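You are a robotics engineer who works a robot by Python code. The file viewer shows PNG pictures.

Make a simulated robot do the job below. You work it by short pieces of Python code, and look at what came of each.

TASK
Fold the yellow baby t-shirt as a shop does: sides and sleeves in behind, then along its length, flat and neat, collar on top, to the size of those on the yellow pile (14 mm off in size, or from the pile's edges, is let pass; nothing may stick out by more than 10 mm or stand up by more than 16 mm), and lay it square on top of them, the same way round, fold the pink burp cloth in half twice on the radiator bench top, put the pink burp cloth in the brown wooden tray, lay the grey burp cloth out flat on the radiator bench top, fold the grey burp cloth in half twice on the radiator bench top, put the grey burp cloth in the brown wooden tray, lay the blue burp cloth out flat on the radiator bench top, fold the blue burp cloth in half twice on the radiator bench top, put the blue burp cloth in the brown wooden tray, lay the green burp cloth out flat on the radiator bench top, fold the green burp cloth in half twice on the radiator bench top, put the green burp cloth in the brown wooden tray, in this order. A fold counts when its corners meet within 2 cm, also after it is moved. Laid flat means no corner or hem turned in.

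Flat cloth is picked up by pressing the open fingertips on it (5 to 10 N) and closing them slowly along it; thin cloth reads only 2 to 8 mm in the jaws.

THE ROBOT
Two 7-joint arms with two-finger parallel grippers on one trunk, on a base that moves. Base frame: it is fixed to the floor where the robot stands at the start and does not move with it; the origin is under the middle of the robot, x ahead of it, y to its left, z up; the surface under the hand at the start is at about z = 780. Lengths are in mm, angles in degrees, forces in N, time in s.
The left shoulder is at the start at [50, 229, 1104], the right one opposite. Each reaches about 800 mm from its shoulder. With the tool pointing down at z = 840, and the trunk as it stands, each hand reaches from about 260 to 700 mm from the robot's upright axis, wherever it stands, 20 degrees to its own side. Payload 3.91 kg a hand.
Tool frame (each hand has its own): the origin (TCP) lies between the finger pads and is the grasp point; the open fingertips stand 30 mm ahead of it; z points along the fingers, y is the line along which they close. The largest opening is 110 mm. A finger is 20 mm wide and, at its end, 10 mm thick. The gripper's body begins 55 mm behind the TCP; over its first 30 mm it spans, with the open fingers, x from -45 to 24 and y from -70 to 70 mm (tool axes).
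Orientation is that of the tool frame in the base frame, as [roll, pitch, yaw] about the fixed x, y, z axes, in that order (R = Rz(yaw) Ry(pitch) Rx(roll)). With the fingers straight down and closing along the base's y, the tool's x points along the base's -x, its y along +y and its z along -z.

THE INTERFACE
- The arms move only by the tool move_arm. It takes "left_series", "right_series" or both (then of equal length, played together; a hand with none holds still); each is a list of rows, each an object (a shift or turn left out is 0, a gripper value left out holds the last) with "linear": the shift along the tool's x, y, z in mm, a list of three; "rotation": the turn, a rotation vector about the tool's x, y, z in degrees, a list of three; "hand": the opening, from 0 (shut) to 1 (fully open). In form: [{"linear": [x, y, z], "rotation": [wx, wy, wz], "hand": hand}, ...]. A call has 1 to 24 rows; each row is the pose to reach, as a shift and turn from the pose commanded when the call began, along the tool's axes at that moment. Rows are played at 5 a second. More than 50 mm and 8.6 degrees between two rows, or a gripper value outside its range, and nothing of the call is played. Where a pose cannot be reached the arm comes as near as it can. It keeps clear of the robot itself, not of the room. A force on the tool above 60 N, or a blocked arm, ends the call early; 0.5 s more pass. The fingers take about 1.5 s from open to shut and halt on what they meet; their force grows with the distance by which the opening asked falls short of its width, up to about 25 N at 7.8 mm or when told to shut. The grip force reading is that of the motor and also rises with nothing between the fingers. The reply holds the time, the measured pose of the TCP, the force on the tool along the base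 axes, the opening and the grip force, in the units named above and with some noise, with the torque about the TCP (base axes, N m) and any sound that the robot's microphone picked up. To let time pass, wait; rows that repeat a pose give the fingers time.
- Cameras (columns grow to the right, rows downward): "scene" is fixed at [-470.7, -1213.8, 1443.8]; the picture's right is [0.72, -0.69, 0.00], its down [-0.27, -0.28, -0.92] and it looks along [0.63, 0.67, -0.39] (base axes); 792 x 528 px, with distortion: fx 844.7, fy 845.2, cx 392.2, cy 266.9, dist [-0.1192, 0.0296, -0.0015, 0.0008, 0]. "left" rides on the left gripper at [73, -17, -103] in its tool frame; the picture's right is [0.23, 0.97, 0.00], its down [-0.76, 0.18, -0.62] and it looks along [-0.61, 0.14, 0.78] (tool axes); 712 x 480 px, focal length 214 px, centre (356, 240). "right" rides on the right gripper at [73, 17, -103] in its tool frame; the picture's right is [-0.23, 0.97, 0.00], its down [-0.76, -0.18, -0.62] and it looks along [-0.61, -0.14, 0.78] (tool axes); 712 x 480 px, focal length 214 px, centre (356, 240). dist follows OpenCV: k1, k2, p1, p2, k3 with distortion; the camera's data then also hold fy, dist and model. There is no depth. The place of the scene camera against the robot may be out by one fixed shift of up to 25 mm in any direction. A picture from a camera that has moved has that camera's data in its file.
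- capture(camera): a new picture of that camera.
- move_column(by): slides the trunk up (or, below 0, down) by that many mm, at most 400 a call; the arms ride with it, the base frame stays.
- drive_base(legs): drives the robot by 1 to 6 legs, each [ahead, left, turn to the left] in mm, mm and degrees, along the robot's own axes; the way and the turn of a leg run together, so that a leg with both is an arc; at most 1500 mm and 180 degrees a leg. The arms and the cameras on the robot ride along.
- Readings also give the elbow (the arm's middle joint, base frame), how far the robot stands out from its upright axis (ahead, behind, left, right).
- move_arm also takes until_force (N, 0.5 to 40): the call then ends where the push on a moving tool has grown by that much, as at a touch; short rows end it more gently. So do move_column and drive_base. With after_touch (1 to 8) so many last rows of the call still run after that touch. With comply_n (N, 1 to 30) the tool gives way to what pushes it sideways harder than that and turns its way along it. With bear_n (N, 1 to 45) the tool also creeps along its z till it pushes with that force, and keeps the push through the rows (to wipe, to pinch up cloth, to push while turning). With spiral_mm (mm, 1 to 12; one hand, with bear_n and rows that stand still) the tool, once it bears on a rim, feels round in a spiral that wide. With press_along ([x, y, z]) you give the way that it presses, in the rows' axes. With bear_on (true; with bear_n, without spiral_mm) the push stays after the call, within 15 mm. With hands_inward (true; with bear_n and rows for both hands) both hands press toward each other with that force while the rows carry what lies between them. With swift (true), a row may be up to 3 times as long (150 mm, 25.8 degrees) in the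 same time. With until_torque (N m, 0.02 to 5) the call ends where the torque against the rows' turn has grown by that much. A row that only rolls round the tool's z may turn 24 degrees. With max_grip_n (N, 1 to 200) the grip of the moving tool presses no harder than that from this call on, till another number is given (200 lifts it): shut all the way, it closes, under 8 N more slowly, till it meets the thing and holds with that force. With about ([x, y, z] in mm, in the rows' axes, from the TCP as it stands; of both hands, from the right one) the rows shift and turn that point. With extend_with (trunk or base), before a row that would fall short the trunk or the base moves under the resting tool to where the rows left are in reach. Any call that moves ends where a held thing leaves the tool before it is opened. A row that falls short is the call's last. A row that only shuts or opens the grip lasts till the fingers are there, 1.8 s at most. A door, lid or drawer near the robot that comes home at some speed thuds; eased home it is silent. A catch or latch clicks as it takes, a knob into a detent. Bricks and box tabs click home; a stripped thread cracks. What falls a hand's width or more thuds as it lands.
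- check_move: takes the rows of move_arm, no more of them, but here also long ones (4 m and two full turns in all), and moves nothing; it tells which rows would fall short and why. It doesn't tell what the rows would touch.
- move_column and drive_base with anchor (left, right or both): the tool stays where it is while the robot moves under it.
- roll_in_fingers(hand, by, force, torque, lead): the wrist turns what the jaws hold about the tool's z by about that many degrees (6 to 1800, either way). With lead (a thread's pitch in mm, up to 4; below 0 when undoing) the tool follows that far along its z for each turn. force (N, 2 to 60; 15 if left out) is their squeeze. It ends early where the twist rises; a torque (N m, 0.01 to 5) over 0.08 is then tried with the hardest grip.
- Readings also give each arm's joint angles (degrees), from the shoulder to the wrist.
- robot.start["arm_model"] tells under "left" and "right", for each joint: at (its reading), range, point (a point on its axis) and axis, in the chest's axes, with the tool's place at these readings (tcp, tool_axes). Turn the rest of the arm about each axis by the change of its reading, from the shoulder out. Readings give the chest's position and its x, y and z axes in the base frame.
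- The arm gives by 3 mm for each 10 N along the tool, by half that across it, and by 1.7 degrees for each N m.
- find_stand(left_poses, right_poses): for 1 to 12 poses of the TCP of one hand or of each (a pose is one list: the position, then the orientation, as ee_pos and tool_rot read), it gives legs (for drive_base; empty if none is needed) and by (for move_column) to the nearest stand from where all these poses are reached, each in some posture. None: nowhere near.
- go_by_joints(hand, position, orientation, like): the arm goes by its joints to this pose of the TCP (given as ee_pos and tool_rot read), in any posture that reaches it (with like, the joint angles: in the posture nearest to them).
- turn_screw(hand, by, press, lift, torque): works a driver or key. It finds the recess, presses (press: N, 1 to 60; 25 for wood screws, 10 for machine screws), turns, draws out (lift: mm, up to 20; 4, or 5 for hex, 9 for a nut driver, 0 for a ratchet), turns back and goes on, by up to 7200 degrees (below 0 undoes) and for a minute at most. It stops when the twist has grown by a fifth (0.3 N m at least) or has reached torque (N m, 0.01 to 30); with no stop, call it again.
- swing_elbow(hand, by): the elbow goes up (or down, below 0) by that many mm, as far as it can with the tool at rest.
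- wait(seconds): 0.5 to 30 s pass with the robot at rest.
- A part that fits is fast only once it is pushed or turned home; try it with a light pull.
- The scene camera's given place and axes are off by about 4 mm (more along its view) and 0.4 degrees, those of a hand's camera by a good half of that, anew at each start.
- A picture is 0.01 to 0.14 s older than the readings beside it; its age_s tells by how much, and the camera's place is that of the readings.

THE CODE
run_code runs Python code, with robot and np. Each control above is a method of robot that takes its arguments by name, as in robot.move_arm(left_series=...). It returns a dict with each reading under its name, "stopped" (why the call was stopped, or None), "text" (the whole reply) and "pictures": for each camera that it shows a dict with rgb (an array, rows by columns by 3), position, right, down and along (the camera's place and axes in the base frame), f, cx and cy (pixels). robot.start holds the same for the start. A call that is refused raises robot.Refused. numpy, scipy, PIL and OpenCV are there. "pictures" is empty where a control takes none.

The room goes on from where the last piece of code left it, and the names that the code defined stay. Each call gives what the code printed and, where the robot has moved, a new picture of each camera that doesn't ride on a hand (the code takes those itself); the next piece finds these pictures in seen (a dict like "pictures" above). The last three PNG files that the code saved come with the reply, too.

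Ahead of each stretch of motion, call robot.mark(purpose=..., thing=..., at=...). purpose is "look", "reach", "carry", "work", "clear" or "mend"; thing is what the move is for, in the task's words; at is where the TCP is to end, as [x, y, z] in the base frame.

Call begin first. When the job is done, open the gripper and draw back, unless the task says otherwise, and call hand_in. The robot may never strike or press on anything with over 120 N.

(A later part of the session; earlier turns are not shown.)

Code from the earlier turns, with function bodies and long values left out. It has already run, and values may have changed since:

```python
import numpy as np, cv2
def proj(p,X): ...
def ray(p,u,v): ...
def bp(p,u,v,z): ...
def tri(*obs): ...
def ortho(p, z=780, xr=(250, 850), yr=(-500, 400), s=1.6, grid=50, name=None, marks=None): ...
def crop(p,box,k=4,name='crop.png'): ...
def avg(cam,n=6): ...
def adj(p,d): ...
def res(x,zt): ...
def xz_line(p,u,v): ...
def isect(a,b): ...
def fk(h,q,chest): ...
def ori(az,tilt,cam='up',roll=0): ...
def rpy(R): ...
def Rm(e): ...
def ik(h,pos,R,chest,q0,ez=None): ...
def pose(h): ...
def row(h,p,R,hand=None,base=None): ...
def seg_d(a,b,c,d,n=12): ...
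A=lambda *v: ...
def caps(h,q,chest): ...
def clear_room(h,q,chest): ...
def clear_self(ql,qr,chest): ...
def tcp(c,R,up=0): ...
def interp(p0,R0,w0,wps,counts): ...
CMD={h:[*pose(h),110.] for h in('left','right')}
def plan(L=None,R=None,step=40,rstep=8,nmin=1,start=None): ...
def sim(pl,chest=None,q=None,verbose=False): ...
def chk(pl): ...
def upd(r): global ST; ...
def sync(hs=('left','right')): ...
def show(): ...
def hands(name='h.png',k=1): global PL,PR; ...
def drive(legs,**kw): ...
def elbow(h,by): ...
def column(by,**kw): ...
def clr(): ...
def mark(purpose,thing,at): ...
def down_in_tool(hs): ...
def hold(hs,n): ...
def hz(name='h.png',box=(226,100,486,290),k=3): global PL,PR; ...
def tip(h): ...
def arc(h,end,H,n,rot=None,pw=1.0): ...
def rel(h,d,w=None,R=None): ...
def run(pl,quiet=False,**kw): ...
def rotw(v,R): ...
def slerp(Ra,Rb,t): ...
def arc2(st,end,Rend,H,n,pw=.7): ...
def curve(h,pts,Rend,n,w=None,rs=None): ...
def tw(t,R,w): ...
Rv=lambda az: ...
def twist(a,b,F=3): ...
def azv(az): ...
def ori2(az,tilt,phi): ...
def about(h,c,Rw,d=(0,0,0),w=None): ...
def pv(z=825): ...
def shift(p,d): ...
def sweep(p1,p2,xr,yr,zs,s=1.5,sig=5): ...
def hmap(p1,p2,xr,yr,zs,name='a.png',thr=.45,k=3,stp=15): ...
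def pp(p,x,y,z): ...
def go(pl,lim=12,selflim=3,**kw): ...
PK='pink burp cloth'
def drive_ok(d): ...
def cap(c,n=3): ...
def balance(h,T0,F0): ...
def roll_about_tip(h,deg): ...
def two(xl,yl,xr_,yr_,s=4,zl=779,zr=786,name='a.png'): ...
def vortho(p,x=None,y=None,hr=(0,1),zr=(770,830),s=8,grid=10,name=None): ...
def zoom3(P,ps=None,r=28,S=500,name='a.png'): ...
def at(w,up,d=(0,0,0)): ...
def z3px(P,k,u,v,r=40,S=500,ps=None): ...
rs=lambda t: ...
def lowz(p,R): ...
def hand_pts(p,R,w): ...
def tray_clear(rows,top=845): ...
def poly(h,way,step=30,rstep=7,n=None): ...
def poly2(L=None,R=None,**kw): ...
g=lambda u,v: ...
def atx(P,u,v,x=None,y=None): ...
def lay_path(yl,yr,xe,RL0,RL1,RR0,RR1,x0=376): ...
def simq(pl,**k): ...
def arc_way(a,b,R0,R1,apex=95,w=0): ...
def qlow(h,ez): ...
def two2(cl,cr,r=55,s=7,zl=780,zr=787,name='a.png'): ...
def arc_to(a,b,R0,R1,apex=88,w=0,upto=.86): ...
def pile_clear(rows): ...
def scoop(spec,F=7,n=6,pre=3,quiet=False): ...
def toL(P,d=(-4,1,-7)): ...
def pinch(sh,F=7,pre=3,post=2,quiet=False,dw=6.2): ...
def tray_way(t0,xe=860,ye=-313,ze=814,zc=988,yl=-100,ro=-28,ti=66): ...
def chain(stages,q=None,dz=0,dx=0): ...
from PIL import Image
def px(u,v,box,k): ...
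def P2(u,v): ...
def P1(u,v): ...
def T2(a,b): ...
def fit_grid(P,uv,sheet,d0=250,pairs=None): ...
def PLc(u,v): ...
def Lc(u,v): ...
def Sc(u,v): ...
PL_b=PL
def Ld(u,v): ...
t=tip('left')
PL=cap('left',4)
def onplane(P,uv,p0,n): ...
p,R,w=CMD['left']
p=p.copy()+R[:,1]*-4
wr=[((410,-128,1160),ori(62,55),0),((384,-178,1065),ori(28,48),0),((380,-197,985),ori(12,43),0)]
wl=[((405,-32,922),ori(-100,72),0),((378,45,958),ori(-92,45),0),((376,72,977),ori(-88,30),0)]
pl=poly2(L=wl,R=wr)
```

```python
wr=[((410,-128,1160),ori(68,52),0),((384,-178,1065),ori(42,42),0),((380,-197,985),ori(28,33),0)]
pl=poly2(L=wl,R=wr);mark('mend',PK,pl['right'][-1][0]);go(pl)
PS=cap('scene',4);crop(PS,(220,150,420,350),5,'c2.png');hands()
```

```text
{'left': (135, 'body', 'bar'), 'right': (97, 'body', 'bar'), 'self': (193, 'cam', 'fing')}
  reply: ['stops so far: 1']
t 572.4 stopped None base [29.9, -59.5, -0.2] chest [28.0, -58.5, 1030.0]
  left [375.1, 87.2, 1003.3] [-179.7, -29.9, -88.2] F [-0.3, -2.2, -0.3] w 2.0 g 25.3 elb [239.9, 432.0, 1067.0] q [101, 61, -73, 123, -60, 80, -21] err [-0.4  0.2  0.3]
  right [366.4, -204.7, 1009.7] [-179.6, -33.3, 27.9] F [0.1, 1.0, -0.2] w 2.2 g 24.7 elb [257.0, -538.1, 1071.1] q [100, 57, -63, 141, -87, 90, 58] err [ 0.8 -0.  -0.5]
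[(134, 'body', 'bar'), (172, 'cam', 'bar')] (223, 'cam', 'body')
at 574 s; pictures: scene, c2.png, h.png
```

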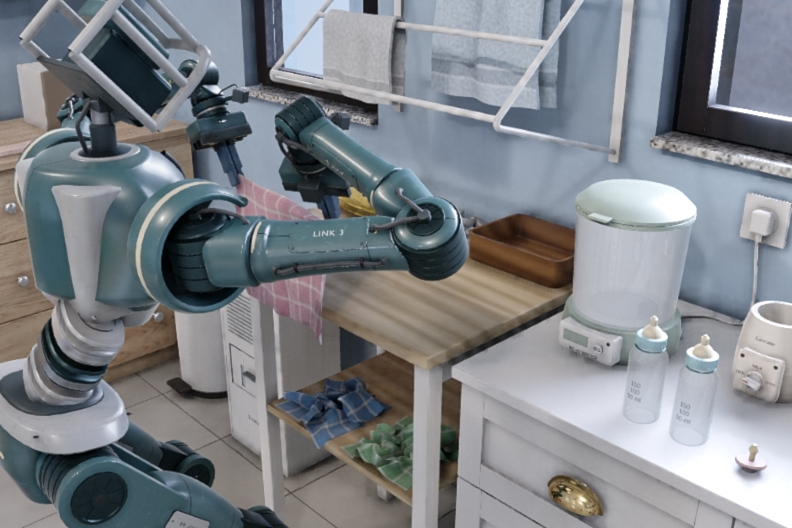

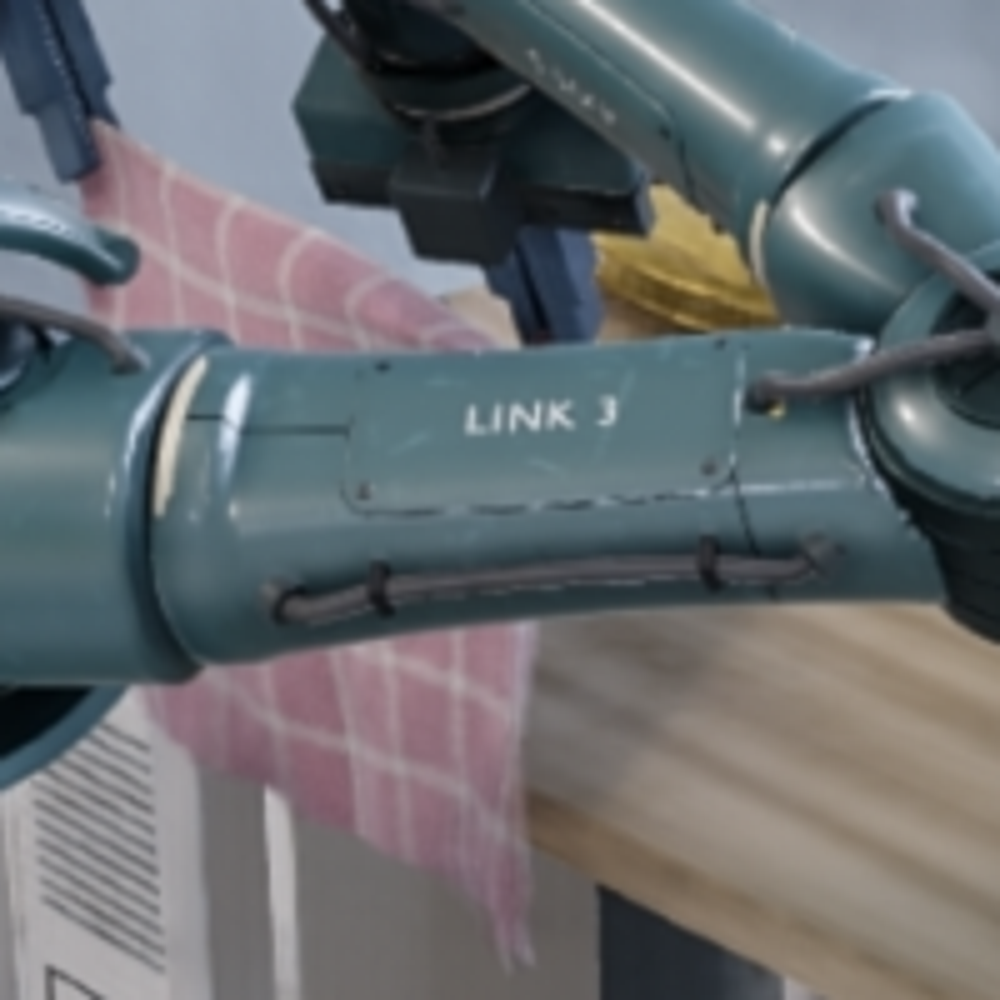

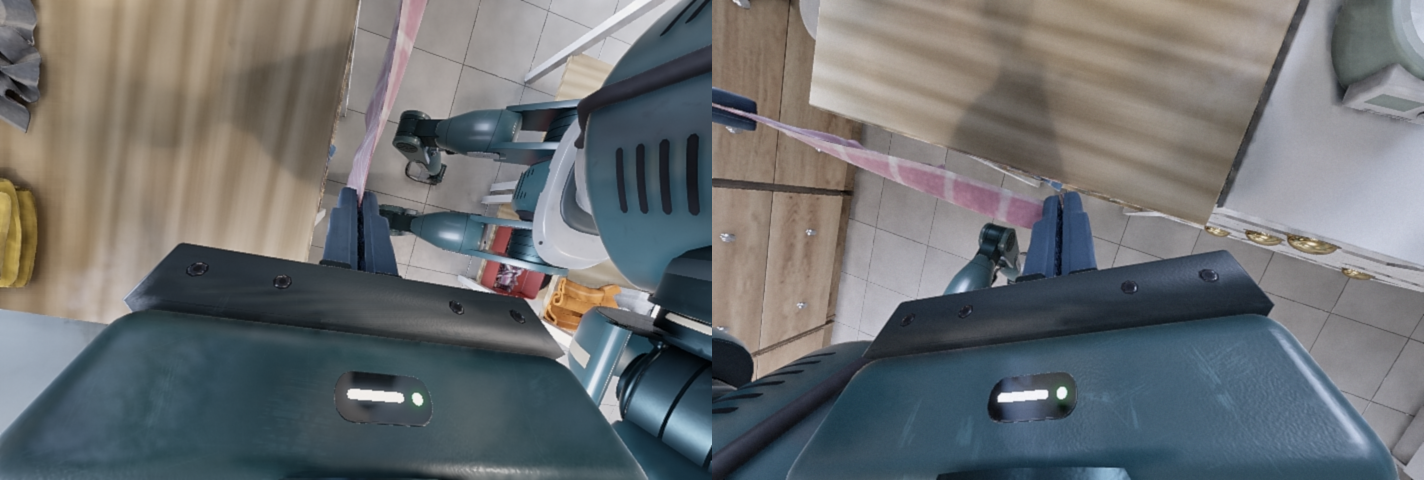

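```python
def lay2(yl,yr,RL1,RR1,W):
    RL0,RR0=CMD['left'][1],CMD['right'][1]
    return poly2(L=[((x,yl,z),slerp(RL0,RL1,f),0) for x,z,f in W],R=[((x+4,yr,z+7),slerp(RR0,RR1,f),0) for x,z,f in W],step=26)
RL1,RR1=ori(-86,26),ori(8,40)
pl=lay2(70,-195,RL1,RR1,[(455,938,.3),(548,868,.75),(598,818,1)])
mark('mend',PK,pl['right'][-1][0]+A(72,0,0));go(pl)
drive([[72,0,0]]);clr()
hands()
```

```text
{'left': (27, 'wrist', 'bar'), 'right': (85, 'cam', 'bar'), 'self': (190, 'cam', 'body')}
  reply: ['stops so far: 1']
t 577.1 stopped None base [29.9, -59.5, -0.2] chest [27.9, -58.6, 1028.1]
  left [596.6, 83.6, 844.1] [180.0, -25.9, -86.1] F [0.0, -0.6, -0.1] w 2.0 g 25.2 elb [340.9, 333.9, 1008.9] q [85, 35, -84, 73, -75, 75, -51] err [-0.5  0.5 -0.9]
  right [583.5, -197.6, 848.0] [-179.8, -40.0, 7.8] F [0.0, -0.9, 0.0] w 2.2 g 25.1 elb [319.9, -479.1, 989.0] q [80, 42, -84, 108, -132, 71, 63] err [0.6 0.1 0. ]
[(65, 'wrist', 'bar'), (131, 'cam', 'bar')] (189, 'cam', 'body')
t 578.5 stopped None base [99.2, -61.5, 0.1] chest [99.3, -58.6, 1028.3]
  left [668.1, 83.4, 844.4] [180.0, -25.9, -86.1] F [0.0, -0.2, -0.1] w 2.0 g 25.2 elb [412.9, 334.1, 1009.2] q [85, 35, -84, 73, -75, 75, -51] err [0. 0. 0.]
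  right [655.0, -197.3, 847.6] [-179.8, -39.9, 7.9] F [0.1, -0.8, 0.1] w 2.2 g 25.3 elb [390.9, -478.9, 989.0] q [80, 42, -84, 108, -132, 71, 63] err [0. 0. 0.]
[(45, 'wrist', 'towel2'), (95, 'wrist', 'bar')] (189, 'cam', 'body')
at 579 s; pictures: scene, h.png
```

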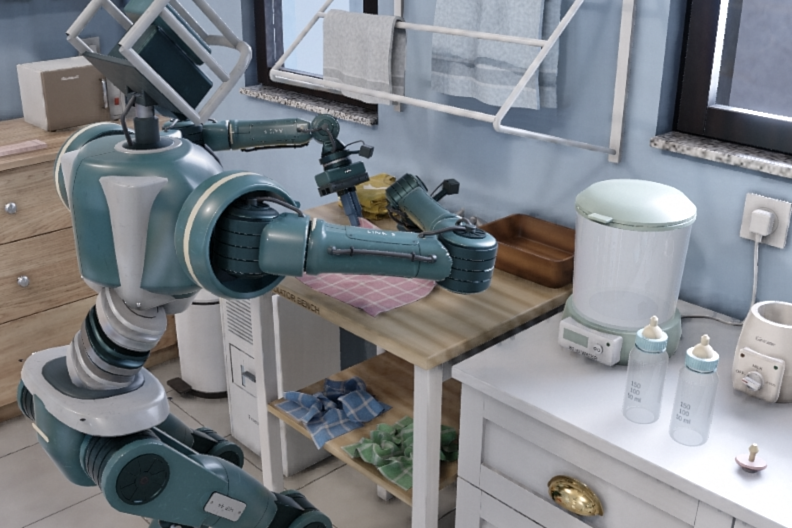

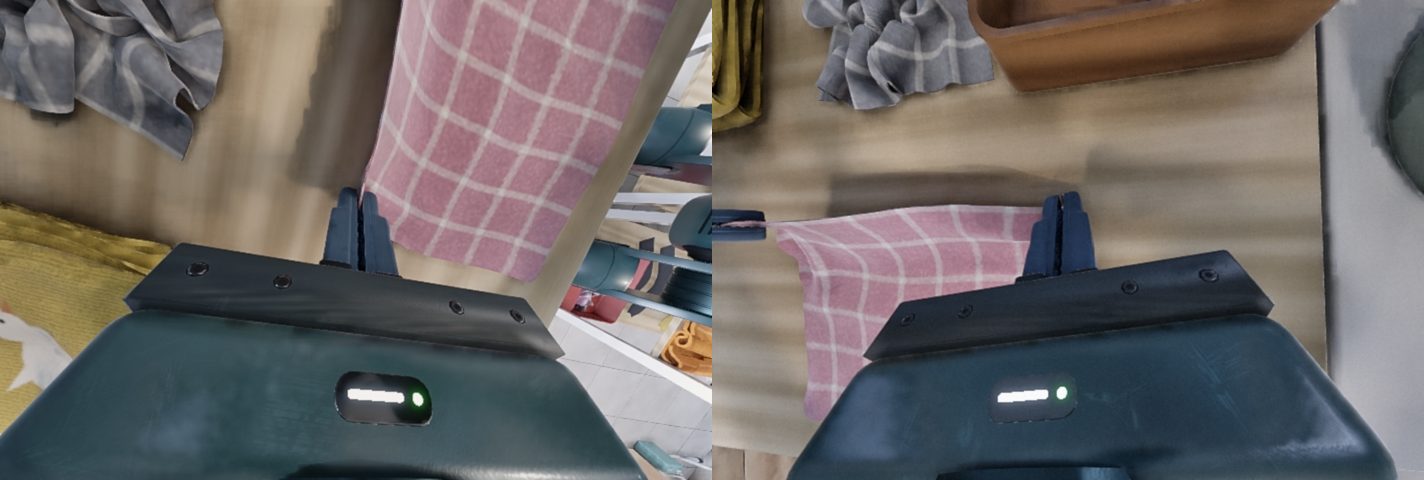

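```python
PS=cap('scene',3);PL=cap('left',3)
a=ortho(PL,779,(400,740),(-280,140),2.2,20);b=ortho(PS,781,(400,740),(-280,140),2.2,20)
Image.fromarray(np.hstack([a,b])).save('o.png')
```

```text
at 579 s; pictures: o.png
```

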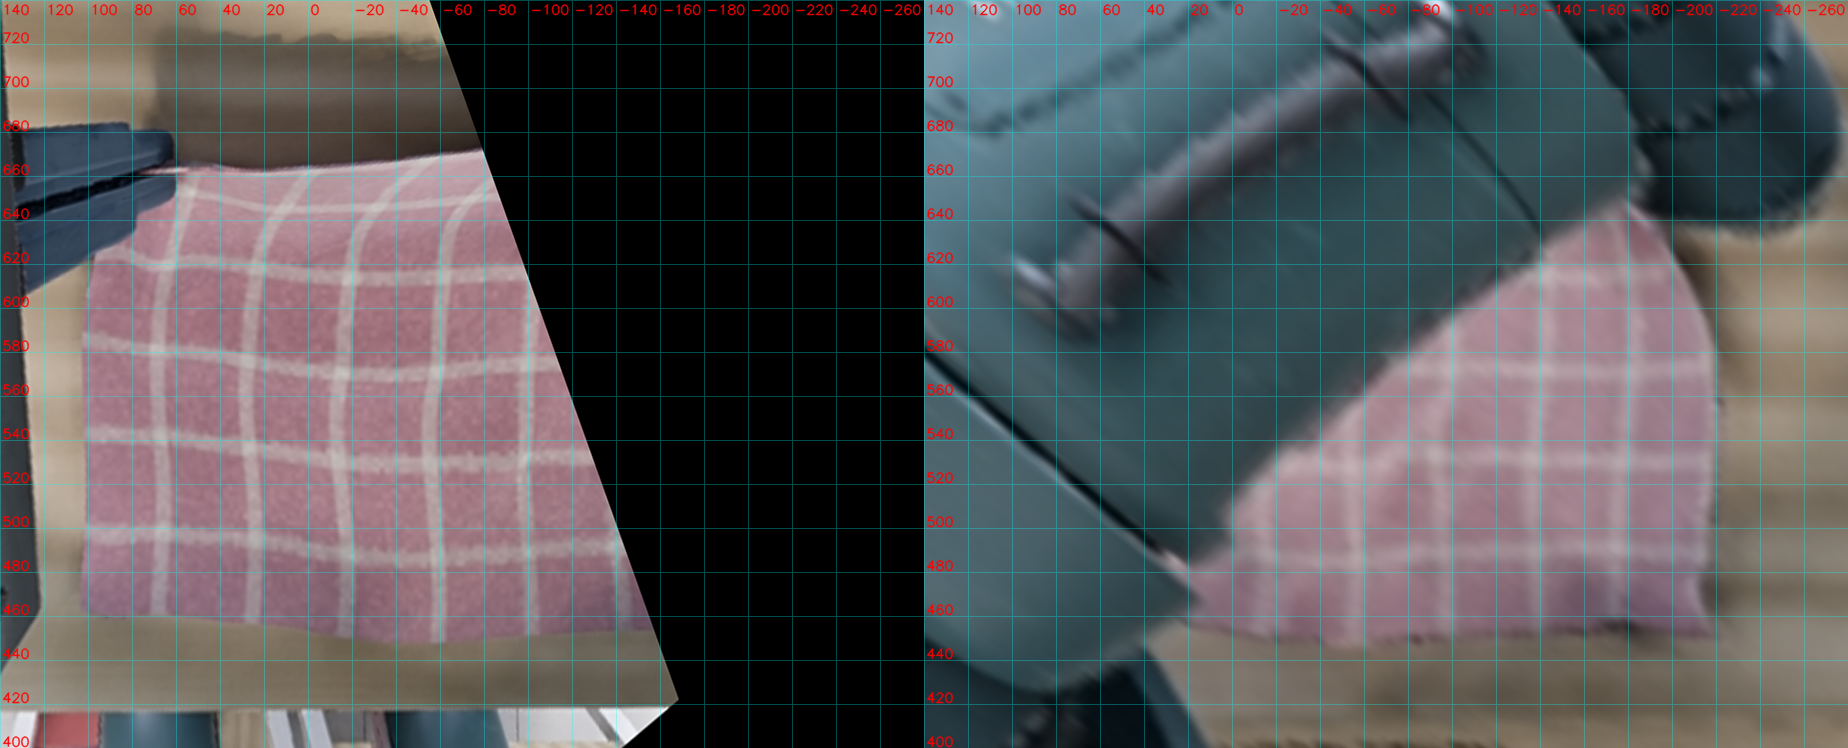

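```python
RL1,RR1=CMD['left'][1],CMD['right'][1]
def tp(c,R,up): return tcp(c,R,up)+30*R[:,2]
pl=poly2(L=[(tp((686,76),RL1,7),RL1,0)],R=[(tp((684,-196),RR1,14),RR1,0)],step=12)
mark('mend',PK,pl['right'][-1][0]);go(pl,quiet=True)
tl,tr=tip('left'),tip('right');print(tl,tr)
pl={'left':[(CMD['left'][0].copy(),RL1,w) for w in(12,18,18)],'right':[(CMD['right'][0].copy(),RR1,w) for w in(12,18,18)]}
mark('clear',PK,tr+A(0,-40,60));run(pl,quiet=True)
pl=poly2(L=[(tl+A(26,4,0),RL1,20),(tl+A(30,6,25),ori(-87,30),26),(tl+A(14,8,55),ori(-88,35),30)],R=[(tr+A(2,-26,0),RR1,20),(tr+A(4,-32,25),ori(25,38),26),(tr+A(2,-10,55),ori(84,35),30)],step=16)
go(pl)
hands()
```

```text
{'left': (50, 'wrist', 'towel2'), 'right': (102, 'wrist', 'bar'), 'self': (189, 'cam', 'body')}
  reply: ['stops so far: 1']
[686.48946947  68.82020277 791.49441431] [ 690.07907474 -195.15645867  800.13159705]
  reply: ['stops so far: 1']
{'left': (18, 'wrist', 'towel2'), 'right': (16, 'wrist', 'rstrut'), 'self': (210, 'cam', 'body')}
  reply: ['stops so far: 1']
t 589.0 stopped None base [99.5, -61.5, 0.1] chest [99.4, -58.8, 1028.4]
  left [699.4, 93.7, 872.0] [-179.9, -34.8, -88.1] F [0.3, -0.4, 0.1] w 29.2 g 0.0 elb [420.0, 321.1, 1005.0] q [84, 32, -78, 60, -68, 78, -63] err [-0.5 -0.3  0.9]
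  right [688.7, -221.5, 881.0] [-180.0, -35.1, 84.2] F [-0.3, -0.4, -0.7] w 28.2 g 0.0 elb [408.0, -458.1, 1000.0] q [83, 37, -75, 68, -71, 77, -56] err [-1.6  0.8  1.3]
[(17, 'wrist', 'towel2'), (16, 'wrist', 'rstrut')] (249, 'fing', 'fing')
at 589 s; pictures: scene, h.png
```

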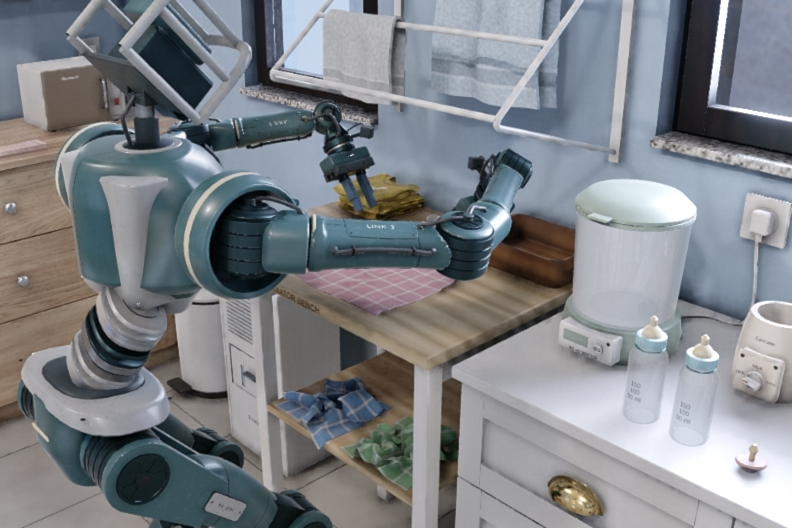

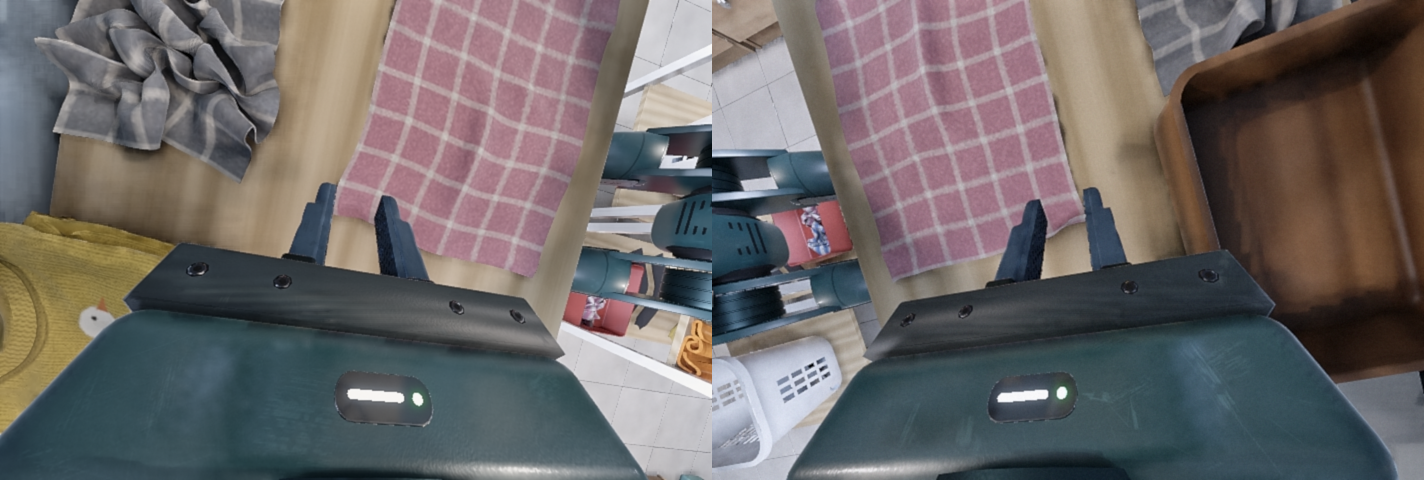

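```python
PL=cap('left',4);PR=cap('right',4)
def both(xr=(420,740),yl=(-80,140),yr=(-270,-50),s=3.6,g=20,zl=779,zr=786):
    a=ortho(PL,zl,xr,yl,s,g);b=ortho(PR,zr,xr,yr,s,g);Image.fromarray(np.hstack([a,b])).save('o.png')
both()
```

```text
at 589 s; pictures: o.png
```

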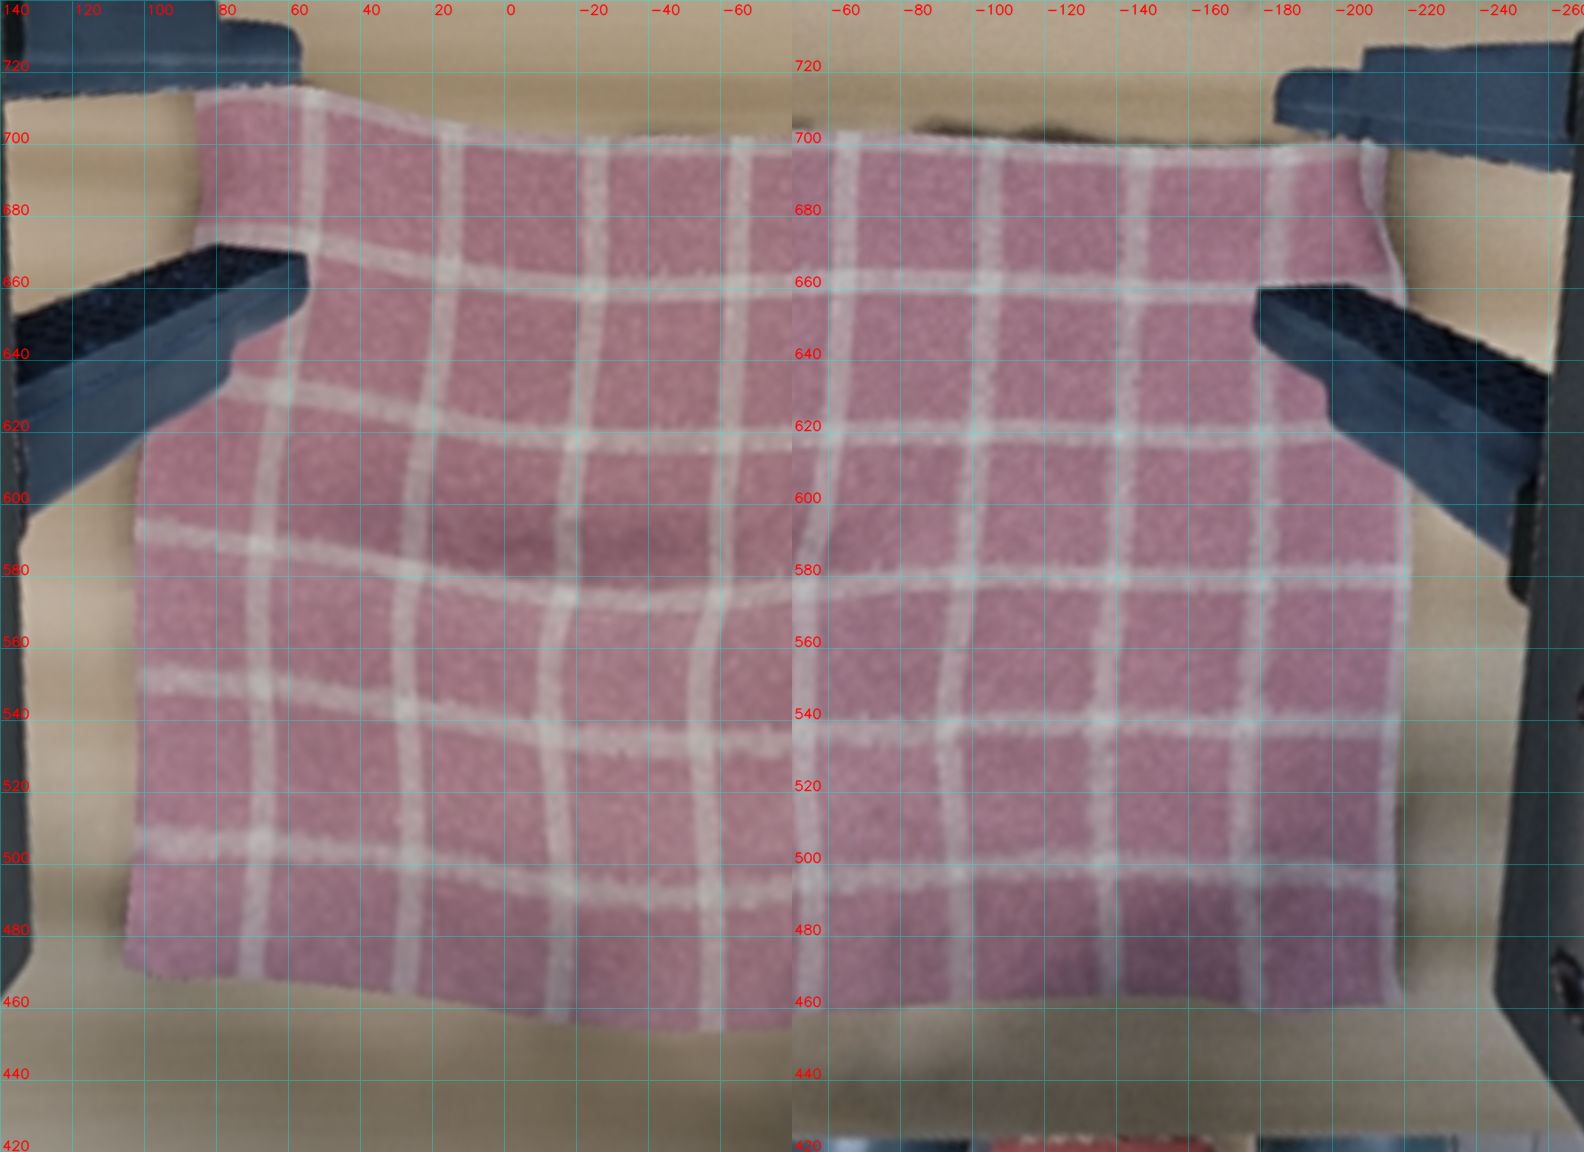

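```python
RLg,RRg=ori2(-79,35,-2.5),ori2(88,38,2.5)
cl,cr=(703,69),(689,-186)
pl=poly2(L=[(tp(cl,RLg,22),RLg,30),(tp(cl,RLg,5),RLg,30)],R=[(tp(cr,RRg,29),RRg,30),(tp(cr,RRg,12),RRg,30)],step=14)
print(pile_clear(pl['left']),pile_clear([(tcp(cl,RLg,-3),RLg,30)]),tray_clear(pl['right']))
mark('reach',PK,pl['right'][-1][0]);go(pl)
PL=cap('left',3);PR=cap('right',3);both((660,740),(20,120),(-240,-140),8,10)
```

```text
7.0 7.0 (np.float64(25.0), 4, [759.0, -254.0, 846.0])
{'left': (29, 'wrist', 'towel2'), 'right': (29, 'wrist', 'rstrut'), 'self': (211, 'fing', 'fing')}
  reply: ['stops so far: 1']
t 590.5 stopped None base [99.5, -61.5, 0.1] chest [99.4, -58.6, 1028.4]
  left [701.9, 79.4, 815.9] [177.1, -34.9, -77.3] F [0.1, -0.4, -0.1] w 29.2 g 0.1 elb [416.9, 320.1, 978.9] q [79, 32, -80, 63, -71, 69, -54] err [-0.3 -0.3  0.8]
  right [688.6, -197.5, 822.9] [-176.9, -38.0, 86.2] F [-0.4, -0.2, -0.6] w 28.2 g 0.2 elb [416.0, -435.8, 970.0] q [76, 32, -75, 62, -69, 75, -64] err [-1.2  0.7  1.4]
[(73, 'wrist', 'towel2'), (68, 'fore', 'steril')] (210, 'fing', 'fing')
at 590 s; pictures: scene, o.png
```

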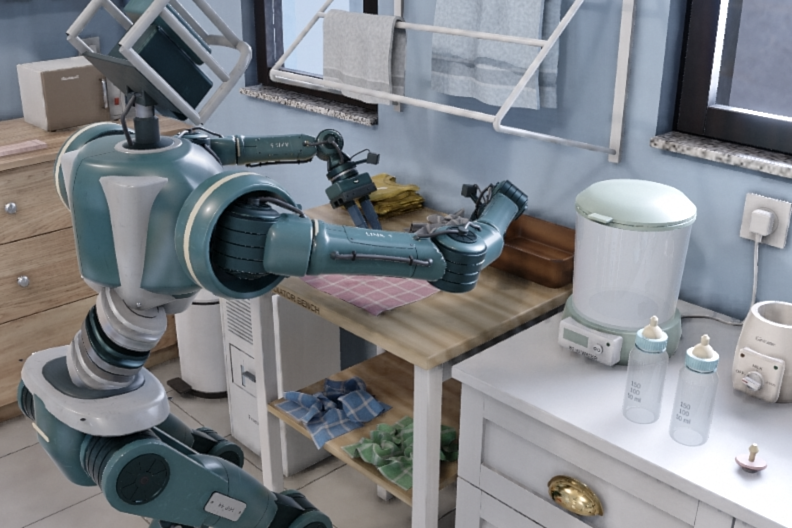

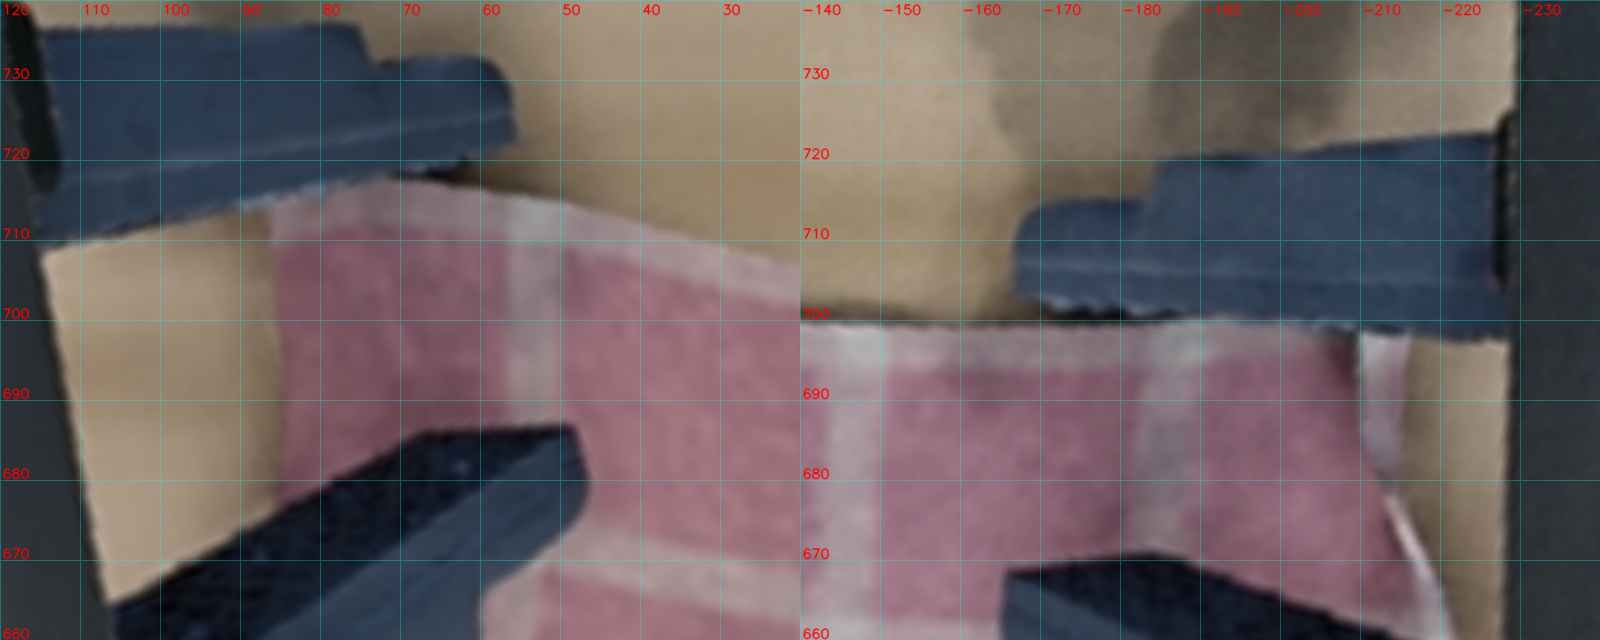

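```python
RLg=ori2(-75,34,-2.5)
cl,cr=(707,70),(693,-186)
pl=poly2(L=[(tp(cl,RLg,2),RLg,30)],R=[(tp(cr,RRg,9),RRg,30)],step=6);print(pile_clear([(tcp(cl,RLg,-3),RLg,30)]))
mark('mend',PK,pl['right'][-1][0]);go(pl,quiet=True)
def inw(R,sx): 
    v=R[:,1]*np.sign(R[:,1]@np.asarray(sx,float));v=A(v[0],v[1],0);return v/np.linalg.norm(v)
pinch({'left':11*inw(RLg,(-1,0,0)),'right':11*inw(RRg,(-1,0,0))},F=6.5,pre=3,post=6)
pl=poly2(L=[(tip('left')+A(-6,1,26),ori2(-78,35,0),0)],R=[(tip('right')+A(-6,1,26),ori2(88,38,0),0)],step=13);go(pl)
hands()
```

```text
6.6
{'left': (75, 'wrist', 'towel2'), 'right': (68, 'fore', 'steril'), 'self': (212, 'fing', 'fing')}
  reply: ['stops so far: 1']
  reply: ['stops so far: 1']
t 594.1 stopped None base [99.5, -61.5, 0.1] chest [98.8, -58.6, 1028.4]
  left [694.9, 77.6, 805.0] [177.3, -34.6, -73.6] F [1.8, -0.7, 5.9] w 6.8 g 2.6 elb [410.9, 329.2, 975.1] q [78, 34, -81, 68, -73, 65, -48] err [0. 0. 0.]
  right [682.3, -196.3, 814.1] [-177.3, -38.5, 86.3] F [1.6, 0.3, 6.8] w 6.8 g 6.6 elb [412.0, -441.9, 963.8] q [75, 34, -75, 64, -69, 74, -64] err [0. 0. 0.]
[(88, 'wrist', 'towel2'), (70, 'fore', 'steril')] (206, 'fing', 'fing')
left contact z 775.8
right contact z 785.7
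{'left': (68, 'wrist', 'towel2'), 'right': (65, 'wrist', 'rstrut'), 'self': (207, 'fing', 'fing')}
  reply: ['stops so far: 1']
t 595.2 stopped None base [99.5, -61.5, 0.1] chest [99.6, -58.7, 1028.3]
  left [688.6, 78.4, 827.4] [179.3, -34.5, -77.4] F [0.5, -0.3, -0.1] w 2.0 g 24.1 elb [407.9, 336.8, 985.0] q [80, 36, -81, 71, -73, 66, -49] err [0. 0. 0.]
  right [674.5, -196.1, 836.3] [-179.5, -37.5, 87.6] F [-0.1, -0.1, -0.7] w 2.0 g 25.1 elb [407.1, -453.9, 974.2] q [77, 36, -74, 70, -71, 73, -60] err [0. 0. 0.]
[(70, 'wrist', 'towel2'), (68, 'wrist', 'rstrut')] (208, 'fing', 'fing')
at 595 s; pictures: scene, h.png
```

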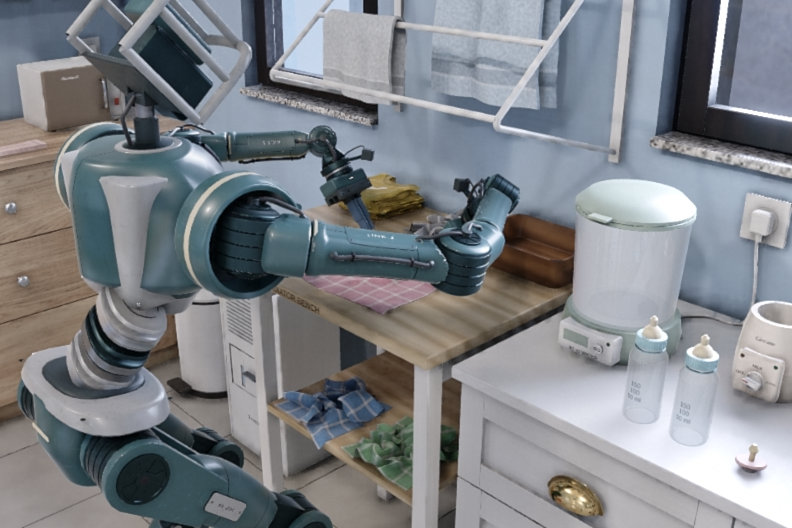

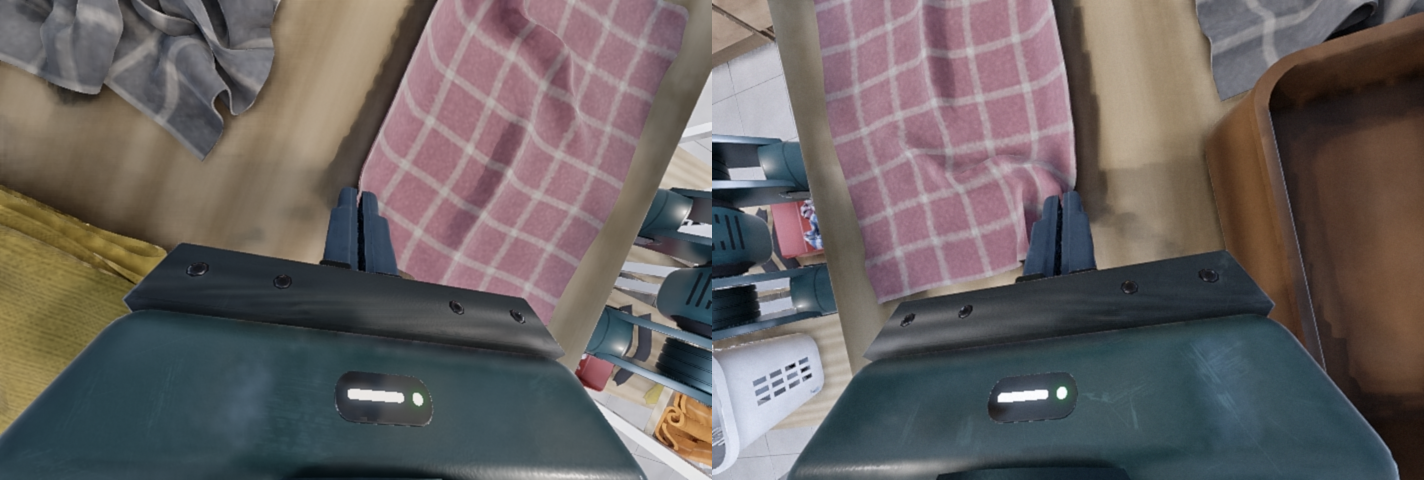

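```python
PL=cap('left',4);PR=cap('right',4);both()
a=Image.fromarray(PL['rgb']).crop((300,130,450,290)).resize((750,800),Image.BICUBIC);b=Image.fromarray(PR['rgb']).crop((262,130,412,290)).resize((750,800),Image.BICUBIC)
Image.fromarray(np.hstack([np.array(a),np.array(b)])).save('c.png');print(tip('left'),tip('right'))
```

```text
[691.94877086  61.73832569 802.67805949] [ 675.00317294 -177.84290865  812.50030605]
at 595 s; pictures: o.png, c.png
```

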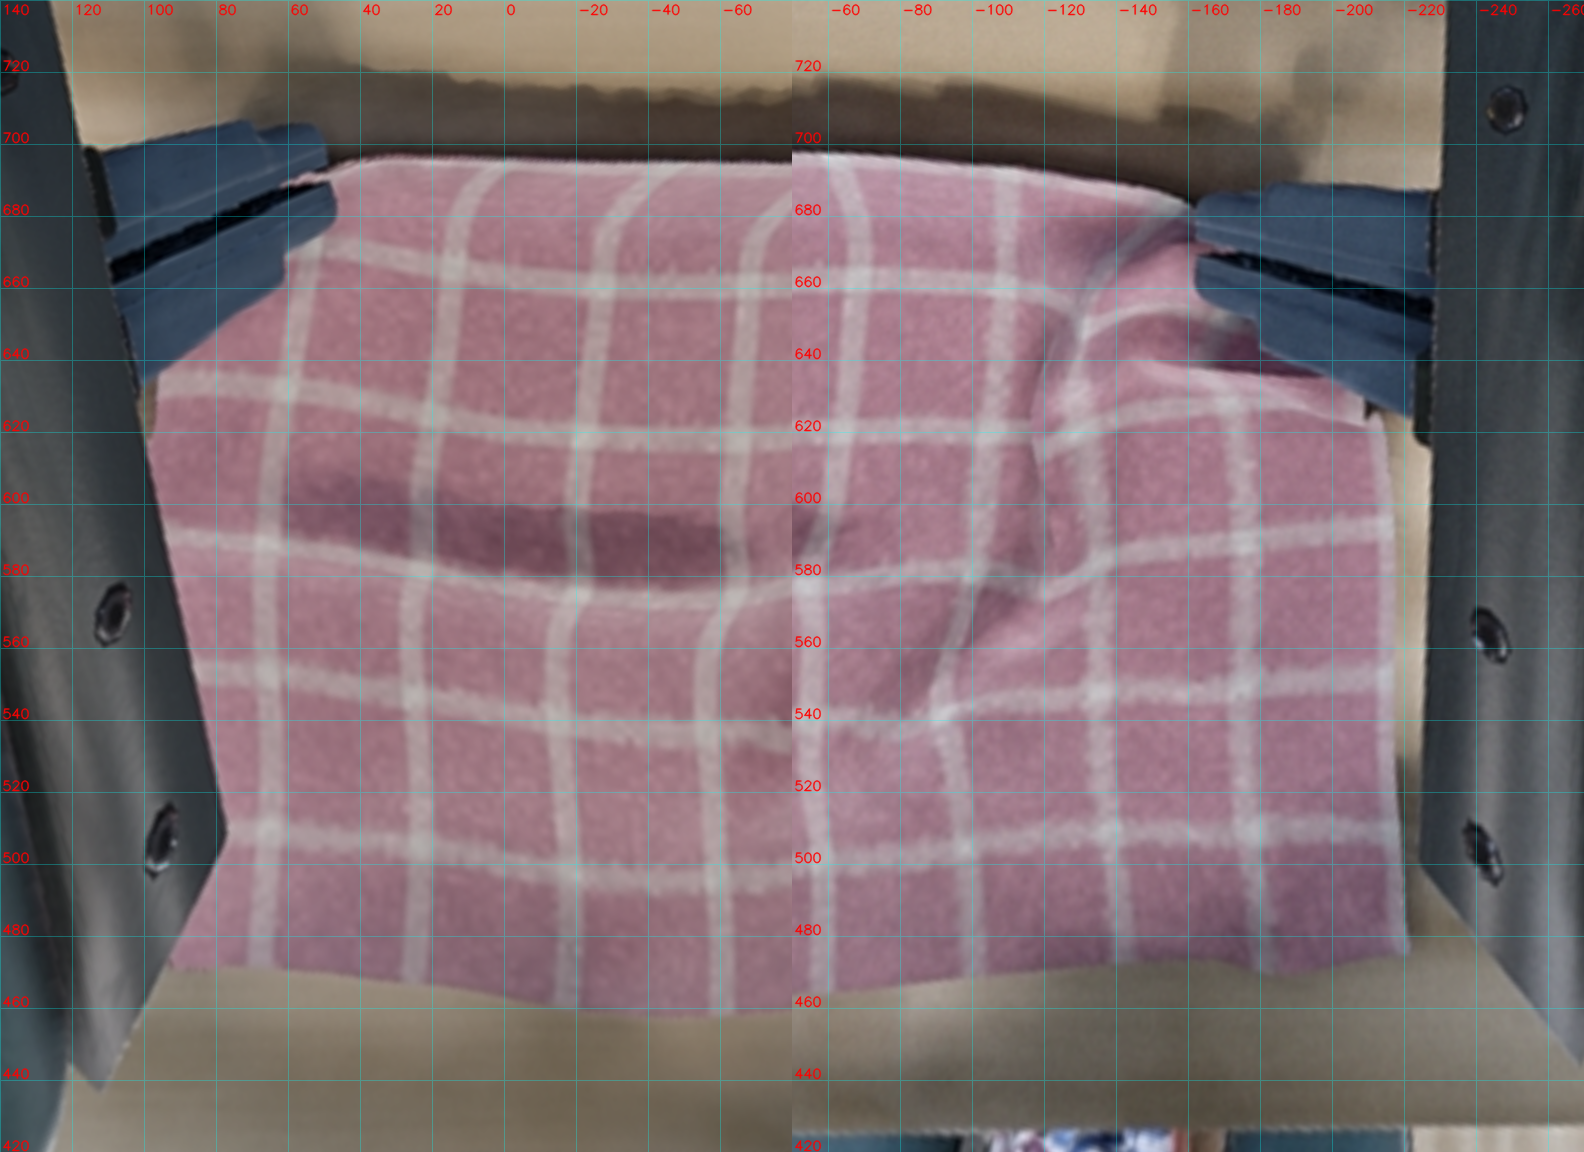

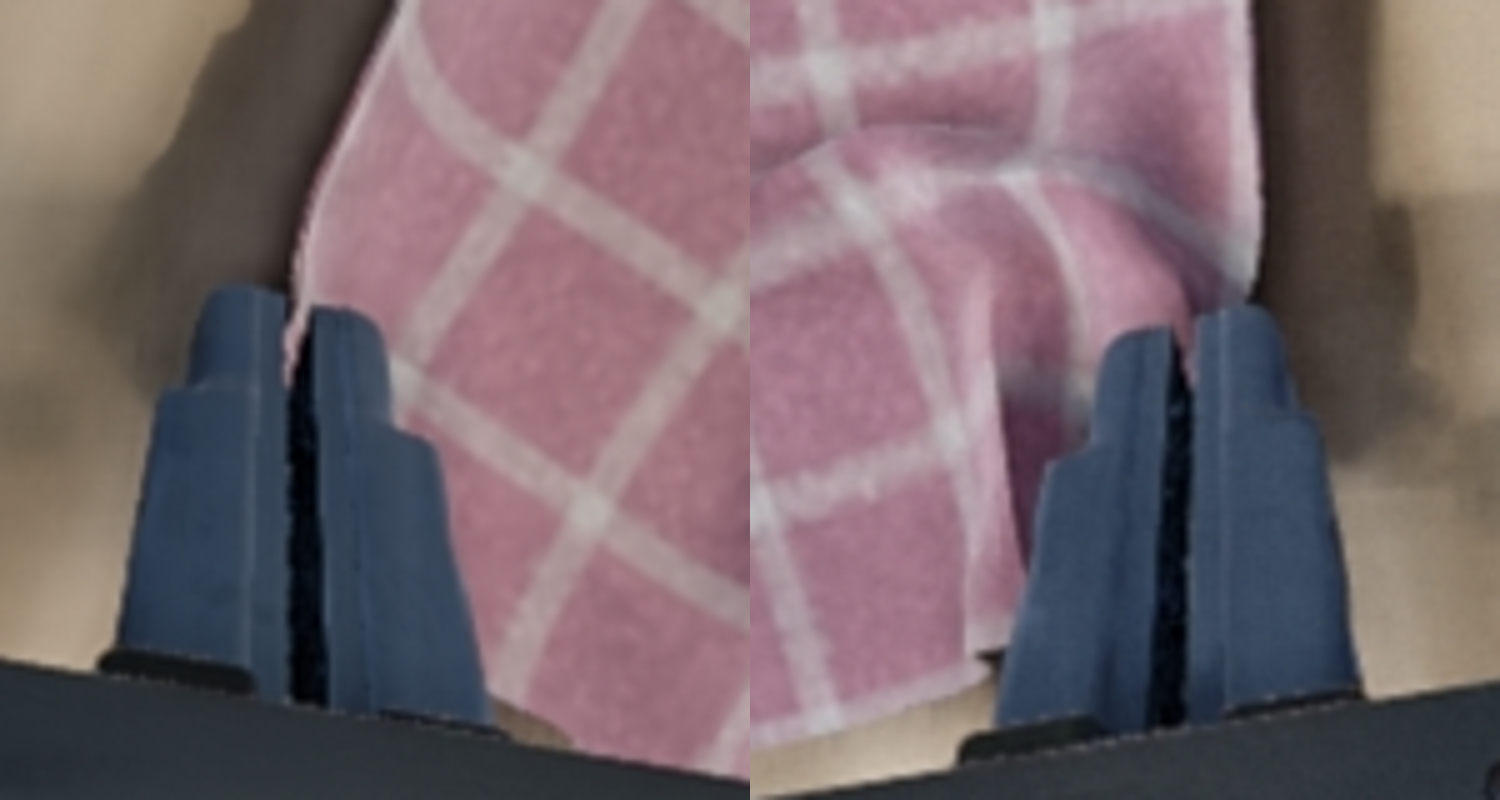

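```python
RLe,RRe=ori2(-94,38,0),ori2(90,38,0)
bl,br=tp((488,84),RLe,6),tp((500,-179),RRe,13)
def arc2(a,b,R0,R1,apex,w=0,endh=.42,upto=.92):
    a=np.asarray(a,float);b=np.asarray(b,float)
    return [(A(*(a+(b-a)*f)[:2],b[2]+apex*hh),slerp(R0,R1,g),w) for f,hh,g in((.14,.72,.15),(.4,1,.42),(.68,.88,.72),(upto,endh,1))]
pl=poly2(L=arc2(tip('left'),bl,CMD['left'][1],RLe,82),R=arc2(tip('right'),br,CMD['right'][1],RRe,82),step=24)
mark('work',PK,pl['right'][-1][0]);go(pl)
PL=cap('left',4);PR=cap('right',4);both((430,640),(-40,140),(-260,-80),4.4,20);print(tip('left'),tip('right'))
```

```text
{'left': (29, 'wrist', 'bar'), 'right': (26, 'wrist', 'bar'), 'self': (208, 'fing', 'fing')}
  reply: ['stops so far: 1']
t 597.7 stopped None base [99.5, -61.5, 0.1] chest [99.7, -58.5, 1029.5]
  left [505.0, 94.9, 848.0] [-179.9, -38.1, -94.1] F [0.7, -1.9, -0.1] w 2.0 g 23.8 elb [310.0, 434.0, 993.0] q [76, 61, -79, 114, -69, 64, -49] err [-0.2  0.  -2. ]
  right [513.6, -190.8, 856.8] [179.8, -38.2, 90.3] F [-0.2, 1.4, -0.7] w 2.0 g 25.1 elb [323.8, -540.9, 983.0] q [73, 58, -74, 114, -74, 64, -40] err [-0.4  0.8 -0.2]
[(97, 'wrist', 'lstrut'), (93, 'wrist', 'bar')] (217, 'fing', 'fing')
[503.91133092  76.43343483 826.3652918 ] [ 514.00025384 -173.10767355  833.3652918 ]
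at 598 s; pictures: scene, o.png
```

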